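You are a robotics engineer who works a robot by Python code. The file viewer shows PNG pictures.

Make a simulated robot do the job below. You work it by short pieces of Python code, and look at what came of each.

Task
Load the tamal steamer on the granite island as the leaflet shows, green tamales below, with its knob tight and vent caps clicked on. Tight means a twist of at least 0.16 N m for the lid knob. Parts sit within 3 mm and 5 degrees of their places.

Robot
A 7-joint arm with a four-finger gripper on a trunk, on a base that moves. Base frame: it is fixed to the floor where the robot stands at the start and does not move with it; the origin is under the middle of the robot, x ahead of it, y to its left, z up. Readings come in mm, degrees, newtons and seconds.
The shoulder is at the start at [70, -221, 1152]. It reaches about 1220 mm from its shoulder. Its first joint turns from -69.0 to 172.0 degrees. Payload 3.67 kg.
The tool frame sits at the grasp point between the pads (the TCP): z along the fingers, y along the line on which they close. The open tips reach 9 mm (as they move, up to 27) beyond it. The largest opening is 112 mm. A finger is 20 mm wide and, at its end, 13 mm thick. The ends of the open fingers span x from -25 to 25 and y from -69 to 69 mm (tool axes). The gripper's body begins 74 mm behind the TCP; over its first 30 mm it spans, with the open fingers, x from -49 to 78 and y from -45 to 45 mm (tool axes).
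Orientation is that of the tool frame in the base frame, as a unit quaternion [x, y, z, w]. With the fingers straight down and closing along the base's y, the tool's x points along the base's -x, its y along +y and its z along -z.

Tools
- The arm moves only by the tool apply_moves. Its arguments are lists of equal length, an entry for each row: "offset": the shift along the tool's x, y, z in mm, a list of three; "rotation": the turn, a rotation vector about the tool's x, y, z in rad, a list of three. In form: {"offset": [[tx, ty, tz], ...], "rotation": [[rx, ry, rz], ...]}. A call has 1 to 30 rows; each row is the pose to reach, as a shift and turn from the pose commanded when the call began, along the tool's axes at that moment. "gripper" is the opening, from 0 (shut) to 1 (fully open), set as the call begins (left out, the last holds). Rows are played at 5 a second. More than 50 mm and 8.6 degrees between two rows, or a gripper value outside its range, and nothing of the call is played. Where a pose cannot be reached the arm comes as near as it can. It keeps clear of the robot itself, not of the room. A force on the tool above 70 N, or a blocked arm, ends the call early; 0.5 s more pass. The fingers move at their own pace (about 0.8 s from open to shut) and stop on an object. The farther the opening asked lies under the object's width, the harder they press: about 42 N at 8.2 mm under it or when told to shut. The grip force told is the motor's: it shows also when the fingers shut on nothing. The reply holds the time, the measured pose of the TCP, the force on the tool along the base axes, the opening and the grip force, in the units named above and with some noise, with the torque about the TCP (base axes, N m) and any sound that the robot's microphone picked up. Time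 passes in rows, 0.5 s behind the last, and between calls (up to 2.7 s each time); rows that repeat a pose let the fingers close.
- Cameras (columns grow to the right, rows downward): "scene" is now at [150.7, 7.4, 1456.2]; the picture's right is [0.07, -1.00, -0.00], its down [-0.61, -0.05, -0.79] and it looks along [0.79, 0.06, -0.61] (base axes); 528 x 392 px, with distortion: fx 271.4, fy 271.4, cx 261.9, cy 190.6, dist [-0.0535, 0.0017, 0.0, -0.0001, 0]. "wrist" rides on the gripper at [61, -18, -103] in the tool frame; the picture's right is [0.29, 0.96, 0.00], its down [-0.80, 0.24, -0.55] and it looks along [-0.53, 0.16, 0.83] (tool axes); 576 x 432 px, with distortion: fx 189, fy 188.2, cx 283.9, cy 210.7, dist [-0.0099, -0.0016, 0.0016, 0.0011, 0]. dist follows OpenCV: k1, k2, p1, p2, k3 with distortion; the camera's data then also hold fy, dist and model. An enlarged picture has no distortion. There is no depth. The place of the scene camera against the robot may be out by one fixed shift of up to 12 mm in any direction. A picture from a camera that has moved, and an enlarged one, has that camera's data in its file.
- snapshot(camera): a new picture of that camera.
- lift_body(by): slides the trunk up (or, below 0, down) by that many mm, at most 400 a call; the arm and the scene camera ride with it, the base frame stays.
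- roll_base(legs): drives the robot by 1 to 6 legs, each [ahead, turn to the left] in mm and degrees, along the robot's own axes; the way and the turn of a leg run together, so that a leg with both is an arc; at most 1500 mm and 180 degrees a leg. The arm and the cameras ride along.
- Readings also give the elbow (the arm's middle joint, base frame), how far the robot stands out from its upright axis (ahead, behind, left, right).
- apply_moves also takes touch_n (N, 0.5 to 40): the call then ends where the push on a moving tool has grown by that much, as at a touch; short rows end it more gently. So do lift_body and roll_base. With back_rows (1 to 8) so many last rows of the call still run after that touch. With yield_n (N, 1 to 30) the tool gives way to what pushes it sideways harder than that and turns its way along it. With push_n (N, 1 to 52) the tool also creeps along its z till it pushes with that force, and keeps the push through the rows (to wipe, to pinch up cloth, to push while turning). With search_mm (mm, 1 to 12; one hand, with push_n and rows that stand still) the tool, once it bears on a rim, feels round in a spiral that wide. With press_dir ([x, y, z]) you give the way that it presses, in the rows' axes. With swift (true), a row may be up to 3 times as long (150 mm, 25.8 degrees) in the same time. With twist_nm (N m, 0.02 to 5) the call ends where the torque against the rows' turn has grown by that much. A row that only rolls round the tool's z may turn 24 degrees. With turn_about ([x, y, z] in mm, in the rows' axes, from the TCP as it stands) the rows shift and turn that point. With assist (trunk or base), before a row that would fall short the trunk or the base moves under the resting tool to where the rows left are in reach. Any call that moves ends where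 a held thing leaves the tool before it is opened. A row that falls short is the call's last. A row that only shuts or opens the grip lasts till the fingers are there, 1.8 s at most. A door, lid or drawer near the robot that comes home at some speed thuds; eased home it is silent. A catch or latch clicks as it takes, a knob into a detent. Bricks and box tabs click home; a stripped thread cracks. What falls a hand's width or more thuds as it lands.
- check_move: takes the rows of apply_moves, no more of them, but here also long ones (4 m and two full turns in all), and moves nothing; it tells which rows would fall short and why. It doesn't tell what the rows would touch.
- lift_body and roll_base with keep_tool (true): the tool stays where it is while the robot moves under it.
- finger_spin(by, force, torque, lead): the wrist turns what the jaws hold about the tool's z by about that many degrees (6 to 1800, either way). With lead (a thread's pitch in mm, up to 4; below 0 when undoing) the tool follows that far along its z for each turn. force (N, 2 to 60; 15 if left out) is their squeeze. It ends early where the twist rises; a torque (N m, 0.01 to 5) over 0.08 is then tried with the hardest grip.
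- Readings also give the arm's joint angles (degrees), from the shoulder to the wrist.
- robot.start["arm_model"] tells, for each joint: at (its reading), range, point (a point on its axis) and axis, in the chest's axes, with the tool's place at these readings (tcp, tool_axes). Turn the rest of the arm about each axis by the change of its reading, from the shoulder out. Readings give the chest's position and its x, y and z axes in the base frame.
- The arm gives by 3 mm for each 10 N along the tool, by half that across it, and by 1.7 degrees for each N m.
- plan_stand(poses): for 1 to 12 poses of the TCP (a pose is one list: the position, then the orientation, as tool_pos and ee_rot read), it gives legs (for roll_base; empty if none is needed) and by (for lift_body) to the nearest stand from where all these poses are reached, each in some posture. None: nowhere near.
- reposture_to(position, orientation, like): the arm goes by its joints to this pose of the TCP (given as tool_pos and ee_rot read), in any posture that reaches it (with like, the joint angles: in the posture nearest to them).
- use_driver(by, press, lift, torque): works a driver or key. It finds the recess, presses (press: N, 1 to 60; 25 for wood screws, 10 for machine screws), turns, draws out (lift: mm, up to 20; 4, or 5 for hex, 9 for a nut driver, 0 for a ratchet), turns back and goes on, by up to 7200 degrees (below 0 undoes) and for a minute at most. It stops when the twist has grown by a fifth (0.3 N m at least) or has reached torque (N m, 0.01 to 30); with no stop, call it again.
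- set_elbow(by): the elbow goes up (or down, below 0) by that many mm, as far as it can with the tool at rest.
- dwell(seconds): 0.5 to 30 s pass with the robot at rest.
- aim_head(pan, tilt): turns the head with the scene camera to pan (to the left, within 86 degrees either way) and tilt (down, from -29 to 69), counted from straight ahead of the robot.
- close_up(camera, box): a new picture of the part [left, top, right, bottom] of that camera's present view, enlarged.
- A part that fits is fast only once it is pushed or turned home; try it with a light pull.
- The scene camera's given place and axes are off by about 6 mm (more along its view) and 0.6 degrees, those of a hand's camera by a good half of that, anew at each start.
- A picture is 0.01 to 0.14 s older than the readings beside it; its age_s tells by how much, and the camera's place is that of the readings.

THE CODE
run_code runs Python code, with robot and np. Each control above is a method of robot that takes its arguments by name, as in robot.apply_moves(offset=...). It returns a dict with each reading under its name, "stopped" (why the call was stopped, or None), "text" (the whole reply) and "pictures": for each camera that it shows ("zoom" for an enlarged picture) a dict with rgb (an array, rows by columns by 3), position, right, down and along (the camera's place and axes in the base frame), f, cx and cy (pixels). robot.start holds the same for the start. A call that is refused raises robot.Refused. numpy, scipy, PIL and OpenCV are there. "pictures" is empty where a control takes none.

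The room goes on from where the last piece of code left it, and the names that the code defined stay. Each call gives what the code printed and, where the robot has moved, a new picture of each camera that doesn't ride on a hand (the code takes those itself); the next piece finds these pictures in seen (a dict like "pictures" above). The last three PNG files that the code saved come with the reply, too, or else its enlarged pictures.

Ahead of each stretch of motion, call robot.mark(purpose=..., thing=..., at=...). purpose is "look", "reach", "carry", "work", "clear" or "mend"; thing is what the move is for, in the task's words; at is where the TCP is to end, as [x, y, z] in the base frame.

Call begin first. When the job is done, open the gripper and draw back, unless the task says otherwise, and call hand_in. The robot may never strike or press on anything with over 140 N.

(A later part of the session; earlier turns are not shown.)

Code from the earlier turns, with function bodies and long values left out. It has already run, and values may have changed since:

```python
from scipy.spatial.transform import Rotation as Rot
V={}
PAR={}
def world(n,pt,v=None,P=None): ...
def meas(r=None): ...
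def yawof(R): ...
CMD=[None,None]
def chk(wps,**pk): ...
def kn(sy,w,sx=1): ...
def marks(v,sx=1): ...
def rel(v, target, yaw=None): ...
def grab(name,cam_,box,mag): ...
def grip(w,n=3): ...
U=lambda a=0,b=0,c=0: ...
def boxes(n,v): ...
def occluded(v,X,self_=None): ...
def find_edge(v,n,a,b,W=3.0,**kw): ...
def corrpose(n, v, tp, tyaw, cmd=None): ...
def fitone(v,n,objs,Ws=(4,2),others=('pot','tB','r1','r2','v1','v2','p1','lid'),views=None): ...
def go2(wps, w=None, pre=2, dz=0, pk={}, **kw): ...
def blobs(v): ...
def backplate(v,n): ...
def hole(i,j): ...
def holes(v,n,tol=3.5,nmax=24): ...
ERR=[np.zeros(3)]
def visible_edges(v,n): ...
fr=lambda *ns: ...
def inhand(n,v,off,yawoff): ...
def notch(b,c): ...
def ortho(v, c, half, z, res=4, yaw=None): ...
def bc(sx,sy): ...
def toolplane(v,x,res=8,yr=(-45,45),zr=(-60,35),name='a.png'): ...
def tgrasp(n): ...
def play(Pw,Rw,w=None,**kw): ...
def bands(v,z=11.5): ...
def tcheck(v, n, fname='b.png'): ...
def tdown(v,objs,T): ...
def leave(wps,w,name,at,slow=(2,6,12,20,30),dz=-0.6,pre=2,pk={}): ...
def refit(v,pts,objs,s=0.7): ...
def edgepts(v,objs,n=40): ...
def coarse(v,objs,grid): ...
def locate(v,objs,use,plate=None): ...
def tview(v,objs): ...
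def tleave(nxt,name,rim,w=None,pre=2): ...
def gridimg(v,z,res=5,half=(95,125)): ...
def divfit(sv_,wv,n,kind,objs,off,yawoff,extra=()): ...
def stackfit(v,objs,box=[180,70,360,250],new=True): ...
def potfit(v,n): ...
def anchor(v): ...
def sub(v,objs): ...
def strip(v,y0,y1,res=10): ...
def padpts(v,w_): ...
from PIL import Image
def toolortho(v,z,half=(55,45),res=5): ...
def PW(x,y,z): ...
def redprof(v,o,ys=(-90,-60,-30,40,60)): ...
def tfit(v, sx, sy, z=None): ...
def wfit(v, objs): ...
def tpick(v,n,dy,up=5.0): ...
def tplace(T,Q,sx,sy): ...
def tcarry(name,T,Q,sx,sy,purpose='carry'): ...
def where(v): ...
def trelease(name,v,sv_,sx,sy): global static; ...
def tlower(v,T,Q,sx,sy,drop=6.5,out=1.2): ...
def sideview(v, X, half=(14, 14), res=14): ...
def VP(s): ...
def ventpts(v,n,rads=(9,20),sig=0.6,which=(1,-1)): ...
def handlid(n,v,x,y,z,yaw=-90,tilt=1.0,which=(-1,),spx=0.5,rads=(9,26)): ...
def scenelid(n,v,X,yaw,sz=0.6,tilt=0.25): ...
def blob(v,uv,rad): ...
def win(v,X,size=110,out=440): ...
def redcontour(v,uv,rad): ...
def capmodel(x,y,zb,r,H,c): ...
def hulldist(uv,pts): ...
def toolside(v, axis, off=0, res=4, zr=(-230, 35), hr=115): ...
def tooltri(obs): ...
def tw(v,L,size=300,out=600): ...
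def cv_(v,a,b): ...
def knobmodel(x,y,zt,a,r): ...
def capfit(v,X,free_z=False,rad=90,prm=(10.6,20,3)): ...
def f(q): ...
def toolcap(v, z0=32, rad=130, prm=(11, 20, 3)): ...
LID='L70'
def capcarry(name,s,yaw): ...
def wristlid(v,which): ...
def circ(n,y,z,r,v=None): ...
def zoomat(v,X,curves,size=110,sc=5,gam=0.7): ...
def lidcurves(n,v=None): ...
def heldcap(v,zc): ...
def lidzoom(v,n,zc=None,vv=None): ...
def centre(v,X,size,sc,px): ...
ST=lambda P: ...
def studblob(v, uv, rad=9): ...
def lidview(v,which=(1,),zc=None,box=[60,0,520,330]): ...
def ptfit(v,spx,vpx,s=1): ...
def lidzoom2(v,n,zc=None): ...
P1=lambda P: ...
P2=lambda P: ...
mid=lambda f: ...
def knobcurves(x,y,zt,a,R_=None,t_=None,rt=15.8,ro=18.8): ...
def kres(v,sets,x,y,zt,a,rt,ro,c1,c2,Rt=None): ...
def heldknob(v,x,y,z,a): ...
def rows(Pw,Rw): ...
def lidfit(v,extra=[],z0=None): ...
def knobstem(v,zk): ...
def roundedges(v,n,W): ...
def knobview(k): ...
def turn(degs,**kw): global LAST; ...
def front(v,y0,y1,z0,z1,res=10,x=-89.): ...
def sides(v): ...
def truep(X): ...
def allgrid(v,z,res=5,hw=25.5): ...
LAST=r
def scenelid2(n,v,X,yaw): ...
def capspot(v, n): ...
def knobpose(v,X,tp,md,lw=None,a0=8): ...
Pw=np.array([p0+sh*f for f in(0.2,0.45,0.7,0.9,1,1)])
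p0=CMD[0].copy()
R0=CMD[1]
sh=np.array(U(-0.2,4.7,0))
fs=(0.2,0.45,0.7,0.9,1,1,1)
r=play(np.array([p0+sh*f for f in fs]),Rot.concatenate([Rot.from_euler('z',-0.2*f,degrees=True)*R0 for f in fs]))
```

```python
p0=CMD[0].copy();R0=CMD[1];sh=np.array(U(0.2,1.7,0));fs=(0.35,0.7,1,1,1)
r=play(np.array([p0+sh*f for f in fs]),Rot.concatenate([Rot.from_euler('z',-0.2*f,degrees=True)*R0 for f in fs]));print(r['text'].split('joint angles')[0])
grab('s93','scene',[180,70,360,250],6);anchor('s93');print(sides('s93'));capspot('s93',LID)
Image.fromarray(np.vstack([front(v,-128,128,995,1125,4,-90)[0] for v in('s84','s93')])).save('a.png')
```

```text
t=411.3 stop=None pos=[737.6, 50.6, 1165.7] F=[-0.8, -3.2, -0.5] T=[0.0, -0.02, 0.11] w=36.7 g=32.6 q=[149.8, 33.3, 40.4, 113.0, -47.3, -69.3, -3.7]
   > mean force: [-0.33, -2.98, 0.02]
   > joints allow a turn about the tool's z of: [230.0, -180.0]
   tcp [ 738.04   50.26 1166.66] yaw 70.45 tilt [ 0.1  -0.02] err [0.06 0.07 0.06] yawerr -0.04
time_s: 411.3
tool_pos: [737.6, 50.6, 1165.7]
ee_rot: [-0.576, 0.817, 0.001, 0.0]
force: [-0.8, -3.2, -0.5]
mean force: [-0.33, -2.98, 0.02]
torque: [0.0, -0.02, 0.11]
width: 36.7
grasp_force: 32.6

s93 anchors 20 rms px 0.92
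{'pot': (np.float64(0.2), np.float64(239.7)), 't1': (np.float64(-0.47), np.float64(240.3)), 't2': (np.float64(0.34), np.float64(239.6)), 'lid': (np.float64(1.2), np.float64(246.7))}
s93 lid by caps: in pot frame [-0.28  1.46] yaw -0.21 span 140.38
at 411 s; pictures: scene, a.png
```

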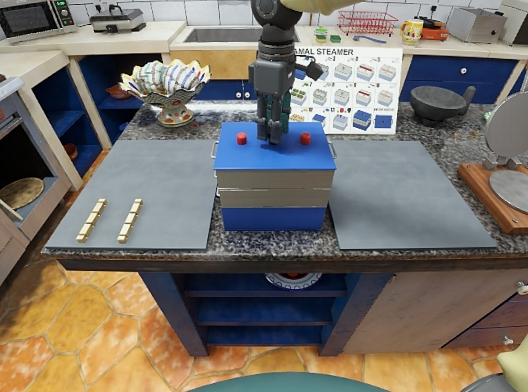

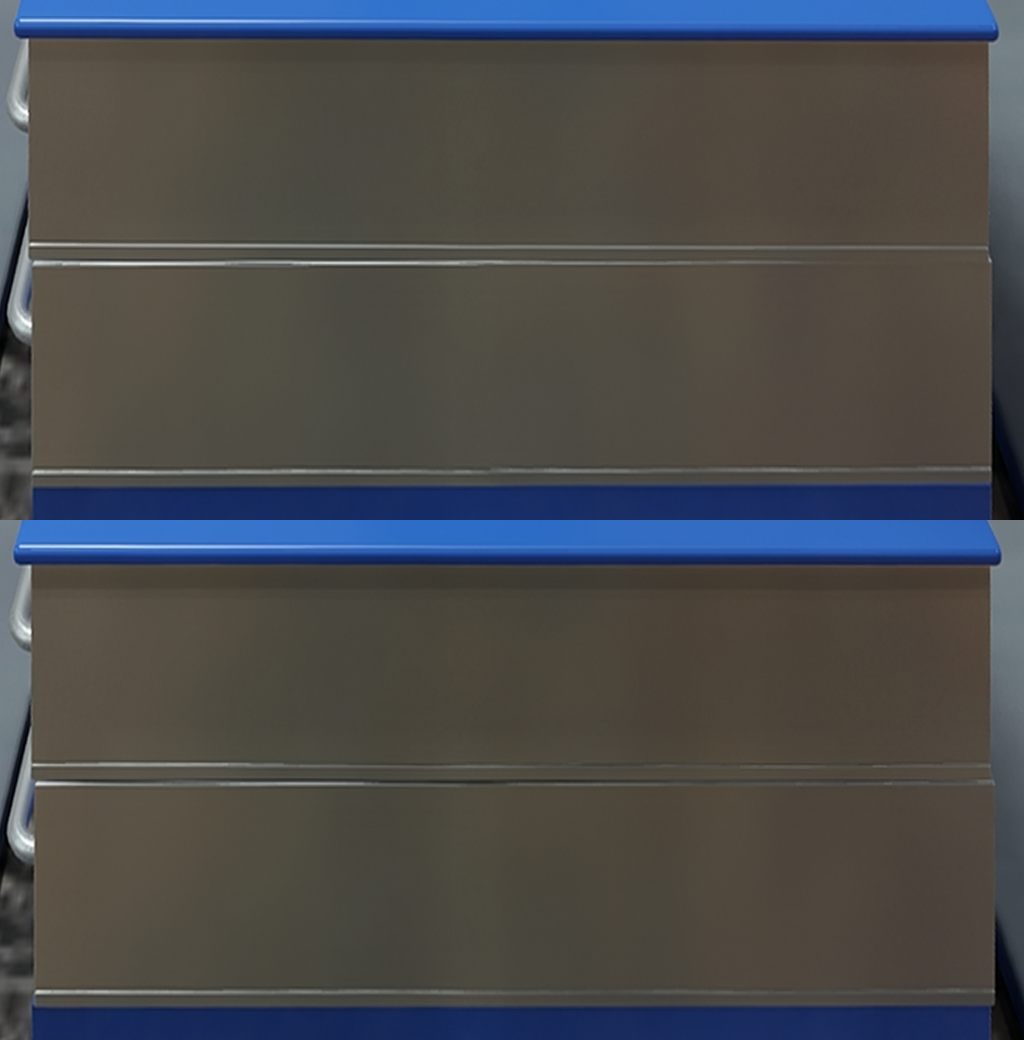

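```python
robot.mark(purpose='work',thing='lid knob',at=CMD[0].tolist())
y0=yawof(Rot.from_quat(LAST['ee_rot']));sh=CMD[1].inv().apply(np.array(U(0.1,-1.0,0)));n=24
r=robot.apply_moves(offset=[(sh*min(1,(i+1)/3)).tolist() for i in range(n)],rotation=[[0,0,float(np.radians(0.13*(i+1)))] for i in range(n)],twist_nm=0.16);LAST=r;print(r['text'])
p,R=meas();CMD[0]=(p+np.array(r['tool_pos']))/2;CMD[1]=R;ERR[0]=np.zeros(3);print('yaw',round(yawof(R),2),'was',round(y0,2))
grab('s94','scene',[180,70,360,250],6);anchor('s94');print(sides('s94'));capspot('s94',LID)
grab('w94','wrist',[200,100,380,280],5)
cs,X=heldknob('w94',0,0,11.3,0);Image.fromarray(zoomat('w94',X,cs,360,3,0.45)).save('b.png')
```

```text
time_s: 413.3
tool_pos: [737.8, 50.3, 1165.6]
ee_rot: [-0.575, 0.818, 0.0, 0.001]
force: [1.0, -1.3, 0.7]
torque: [0.01, -0.02, 0.06]
width: 36.7
grasp_force: 32.5
joint angles: [149.9, 33.2, 40.2, 113.1, -47.3, -69.2, -3.5]
elbow: [530.7, -361.7, 1536.3]
joints allow a turn about the tool's z of: [230.0, -180.0]
trunk travel left (down, up): [-609.0, 231.0]
robot x, y, heading: [80.4, 11.9, 17.0]
stands out: [700.0, 280.0, 300.0, 582.0]
chest position: [83.5, 11.1, 1161.7]
chest axes: [[0.9557, 0.2942, -0.0002], [-0.2942, 0.9557, 0.0006], [0.0004, -0.0005, 1.0]]
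head pan, tilt: [-12.9, 43.1]
stopped in row 8: the torque grew by the amount asked; the commanded pose is now the measured one
yaw 70.28 was 70.37
s94 anchors 20 rms px 0.93
{'pot': (np.float64(0.19), np.float64(239.7)), 't1': (np.float64(-0.46), np.float64(240.3)), 't2': (np.float64(0.35), np.float64(239.5)), 'lid': (np.float64(1.06), np.float64(246.6))}
s94 lid by caps: in pot frame [-0.1   1.21] yaw -0.39 span 140.39
at 413 s; pictures: scene, b.png
```

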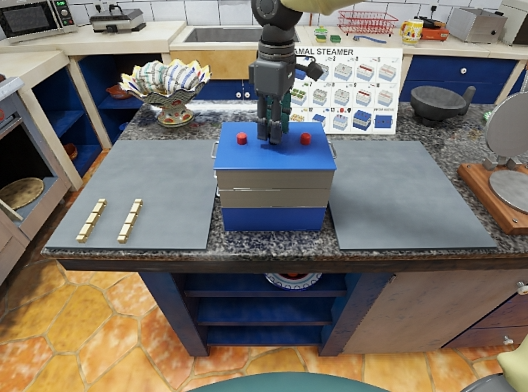

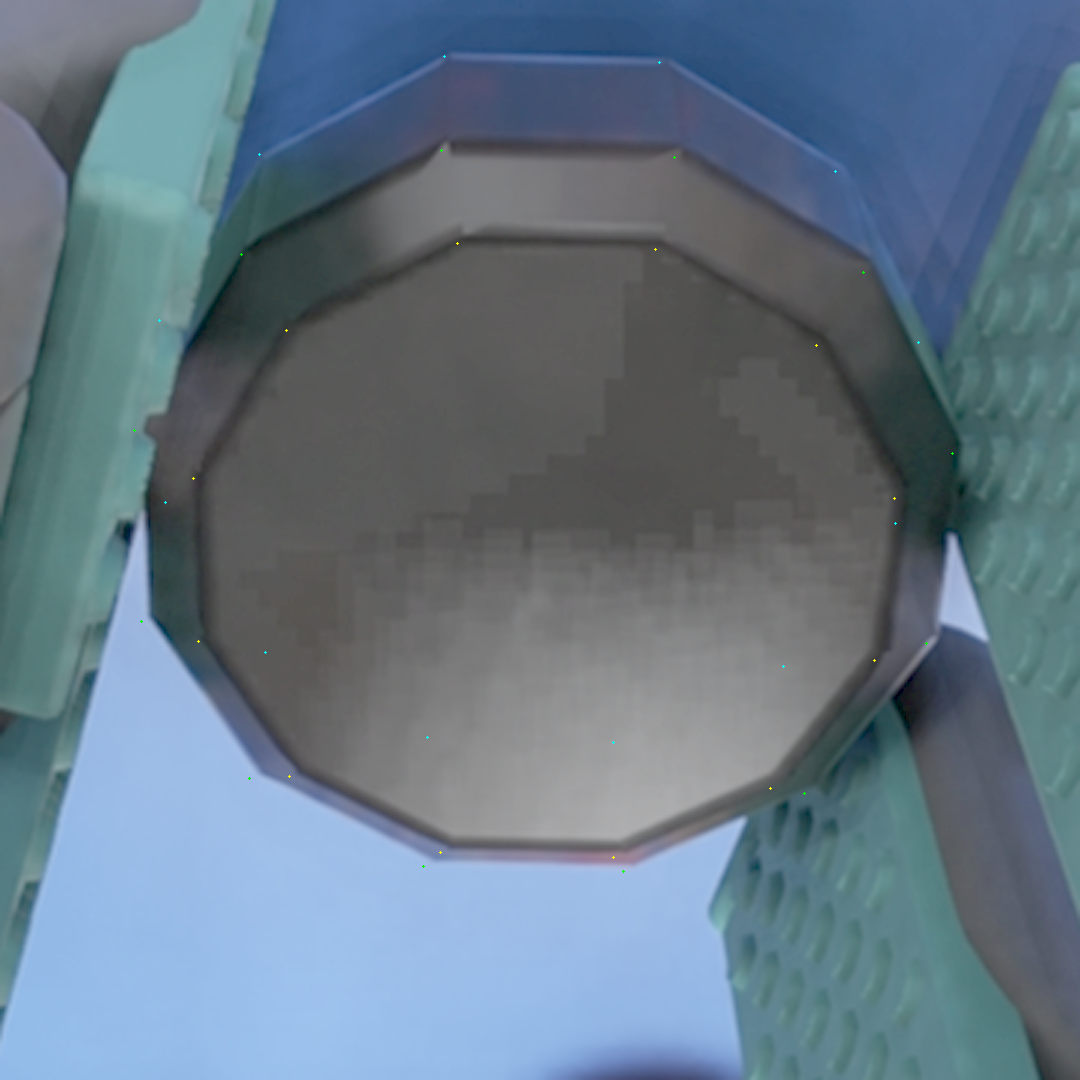

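```python
p0=CMD[0].copy();R0=CMD[1];end=np.array([640.,-40.,1275.])
robot.mark(purpose='clear',thing='lid knob',at=end.tolist())
r=go2([(p0+[0,0,85],R0,40),(end,R0)],w=112,pre=2,pk=dict(vmax=34,acc=0.2,vend=0.3));print(r['text'])
grab('s95','scene',[180,70,360,250],6);anchor('s95');print(sides('s95'));c95,y95=capspot('s95',LID)
Image.fromarray(V['s95']['rgb']).save('a.png')
PAR[LID+'.x'],PAR[LID+'.y']=c95;PAR[LID+'.yaw']=y95
cs=[(circ(LID,y,1.0,r_),(0,255,0)) for y,r_ in((70.2,10.8),(-70.2,10.8),(0,11))]+[(circ(LID,0,34.5,15.7),(0,255,0))]
Image.fromarray(np.hstack([zoomat('s95',world(LID,lambda P:(0,y,z)),cs,130,4,0.6) for y,z in((70,12),(0,17),(-70,12))])).save('b.png')
grab('w95','wrist',[60,0,520,330],3);Image.fromarray(V['w95']['rgb']).save('c.png')
```

```text
rows 12
t=416.9 stop=None pos=[638.8, -38.4, 1275.2] F=[0.4, 0.5, 0.3] T=[-0.01, 0.01, 0.02] w=111.9 g=0.2 q=[155.0, 50.7, 56.0, 120.8, -48.2, -89.9, 4.7]
   > joints allow a turn about the tool's z of: [170.0, -190.0]
   tcp [ 639.76  -39.1  1275.61] yaw 70.37 tilt [ 0.1  -0.21] err [-0.24  0.9   0.61] yawerr 0.09
time_s: 416.9
tool_pos: [638.8, -38.4, 1275.2]
ee_rot: [-0.576, 0.817, 0.0, 0.002]
force: [0.4, 0.5, 0.3]
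torque: [-0.01, 0.01, 0.02]
width: 111.9
grasp_force: 0.2
joint angles: [155.0, 50.7, 56.0, 120.8, -48.2, -89.9, 4.7]
elbow: [489.9, -498.4, 1472.5]
joints allow a turn about the tool's z of: [170.0, -190.0]
trunk travel left (down, up): [-609.0, 231.0]
robot x, y, heading: [80.4, 11.9, 17.0]
stands out: [592.0, 280.0, 300.0, 697.0]
chest position: [83.5, 11.4, 1161.6]
chest axes: [[0.9557, 0.2942, -0.0003], [-0.2942, 0.9557, 0.0003], [0.0004, -0.0002, 1.0]]
head pan, tilt: [-12.9, 43.1]
s95 anchors 20 rms px 0.93
{'pot': (np.float64(0.21), np.float64(239.7)), 't1': (np.float64(-0.42), np.float64(240.3)), 't2': (np.float64(0.41), np.float64(239.6)), 'lid': (np.float64(1.13), np.float64(246.6))}
s95 lid by caps: in pot frame [-0.    1.25] yaw -0.27 span 140.22
at 417 s; pictures: scene, a.png, b.png, c.png
```

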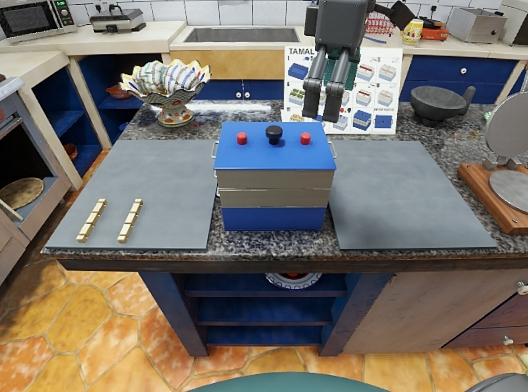

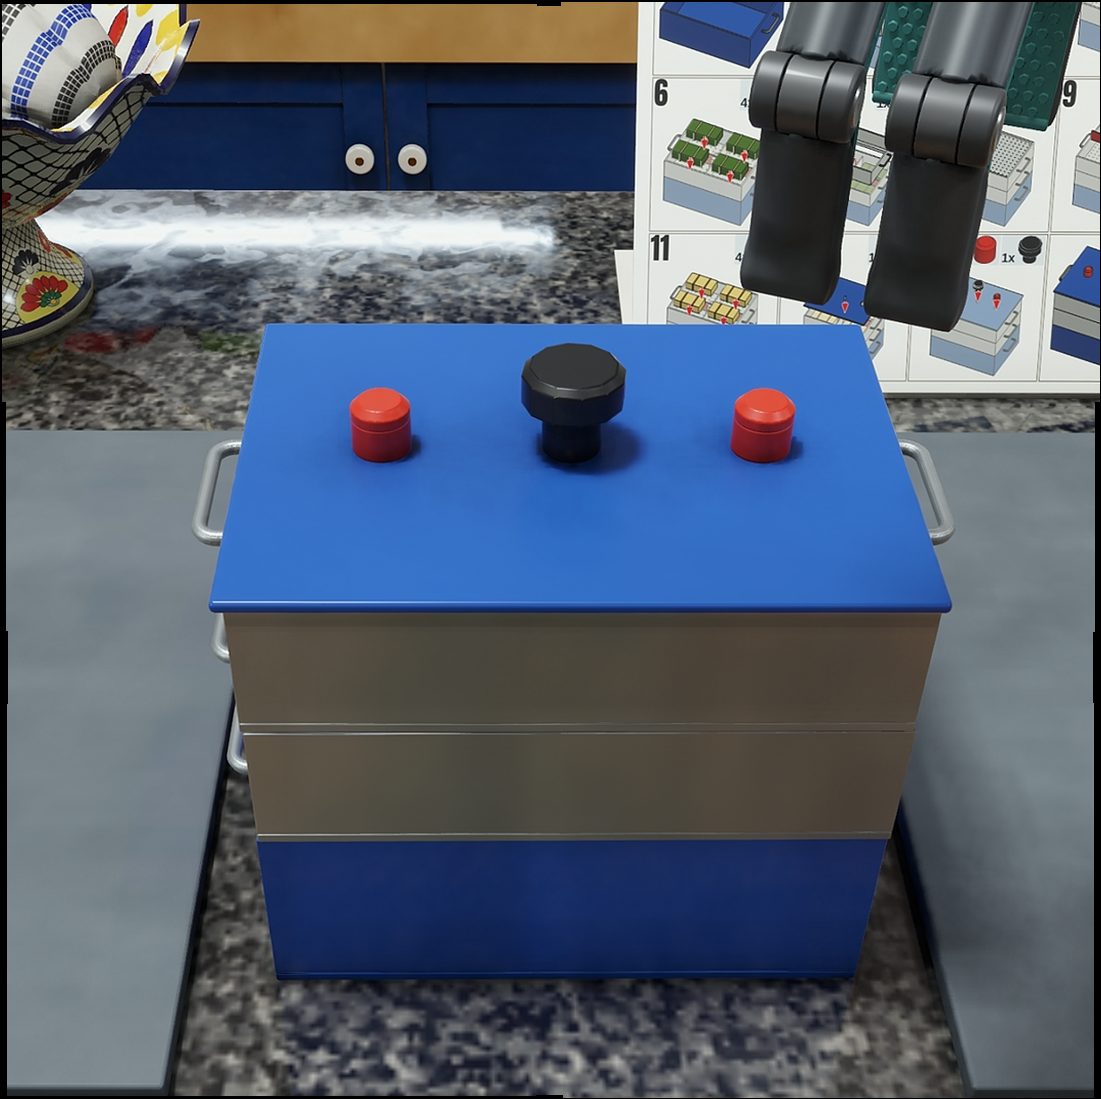

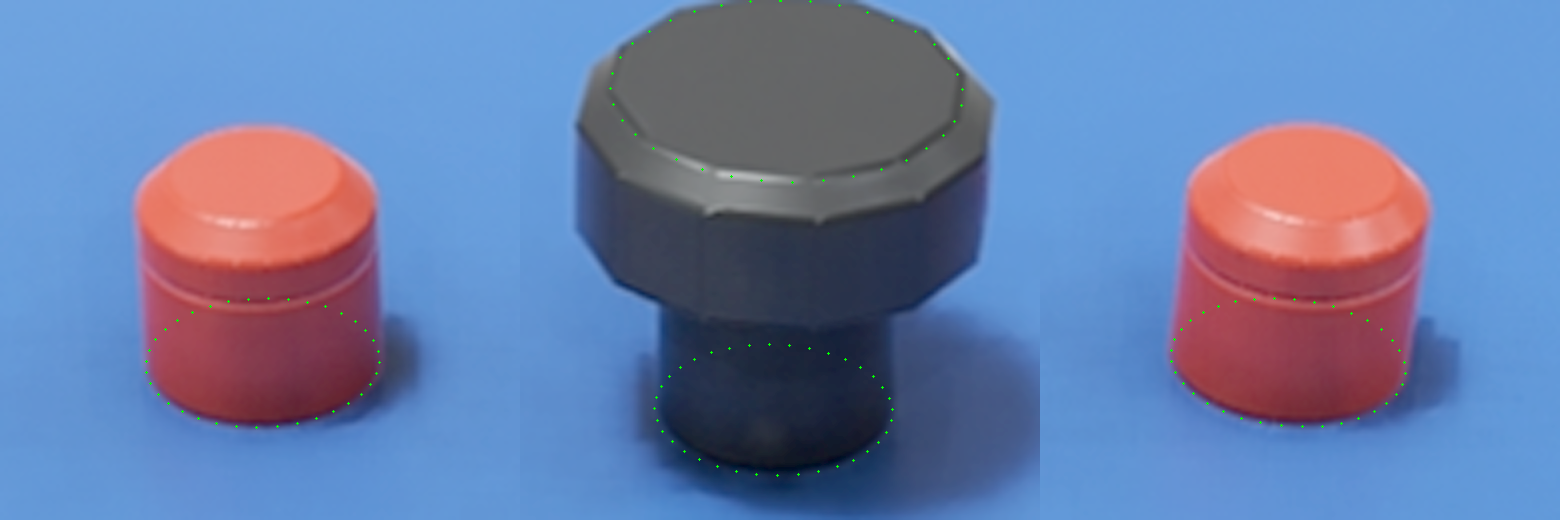

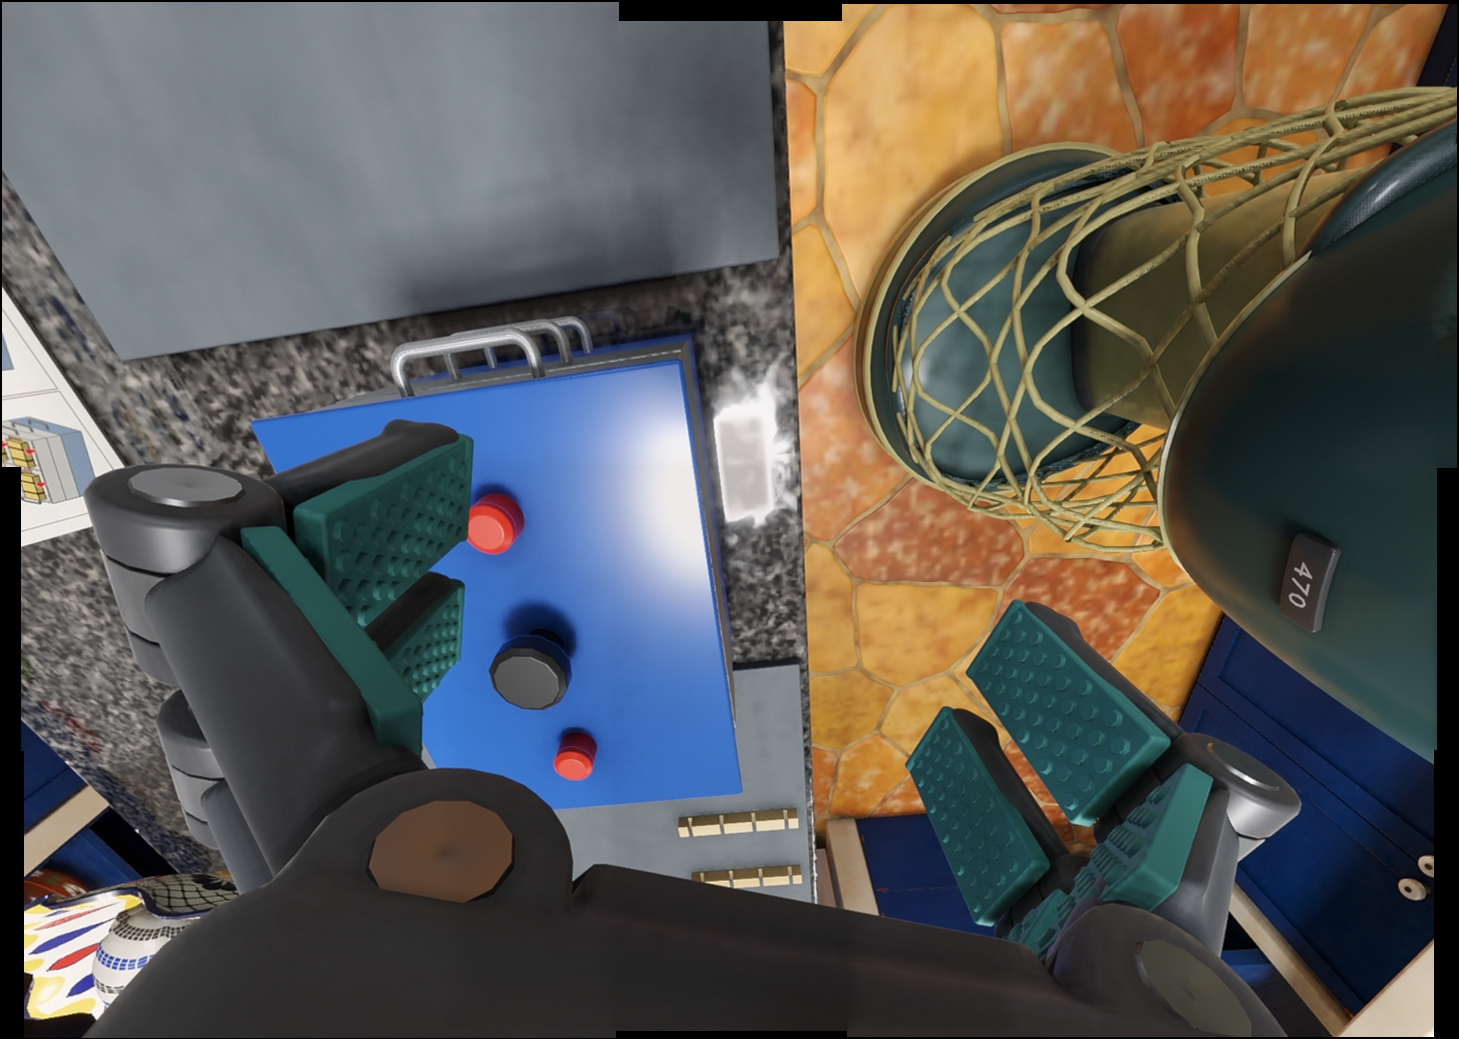

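Request:
hand_in()

```text
Handed in.
```

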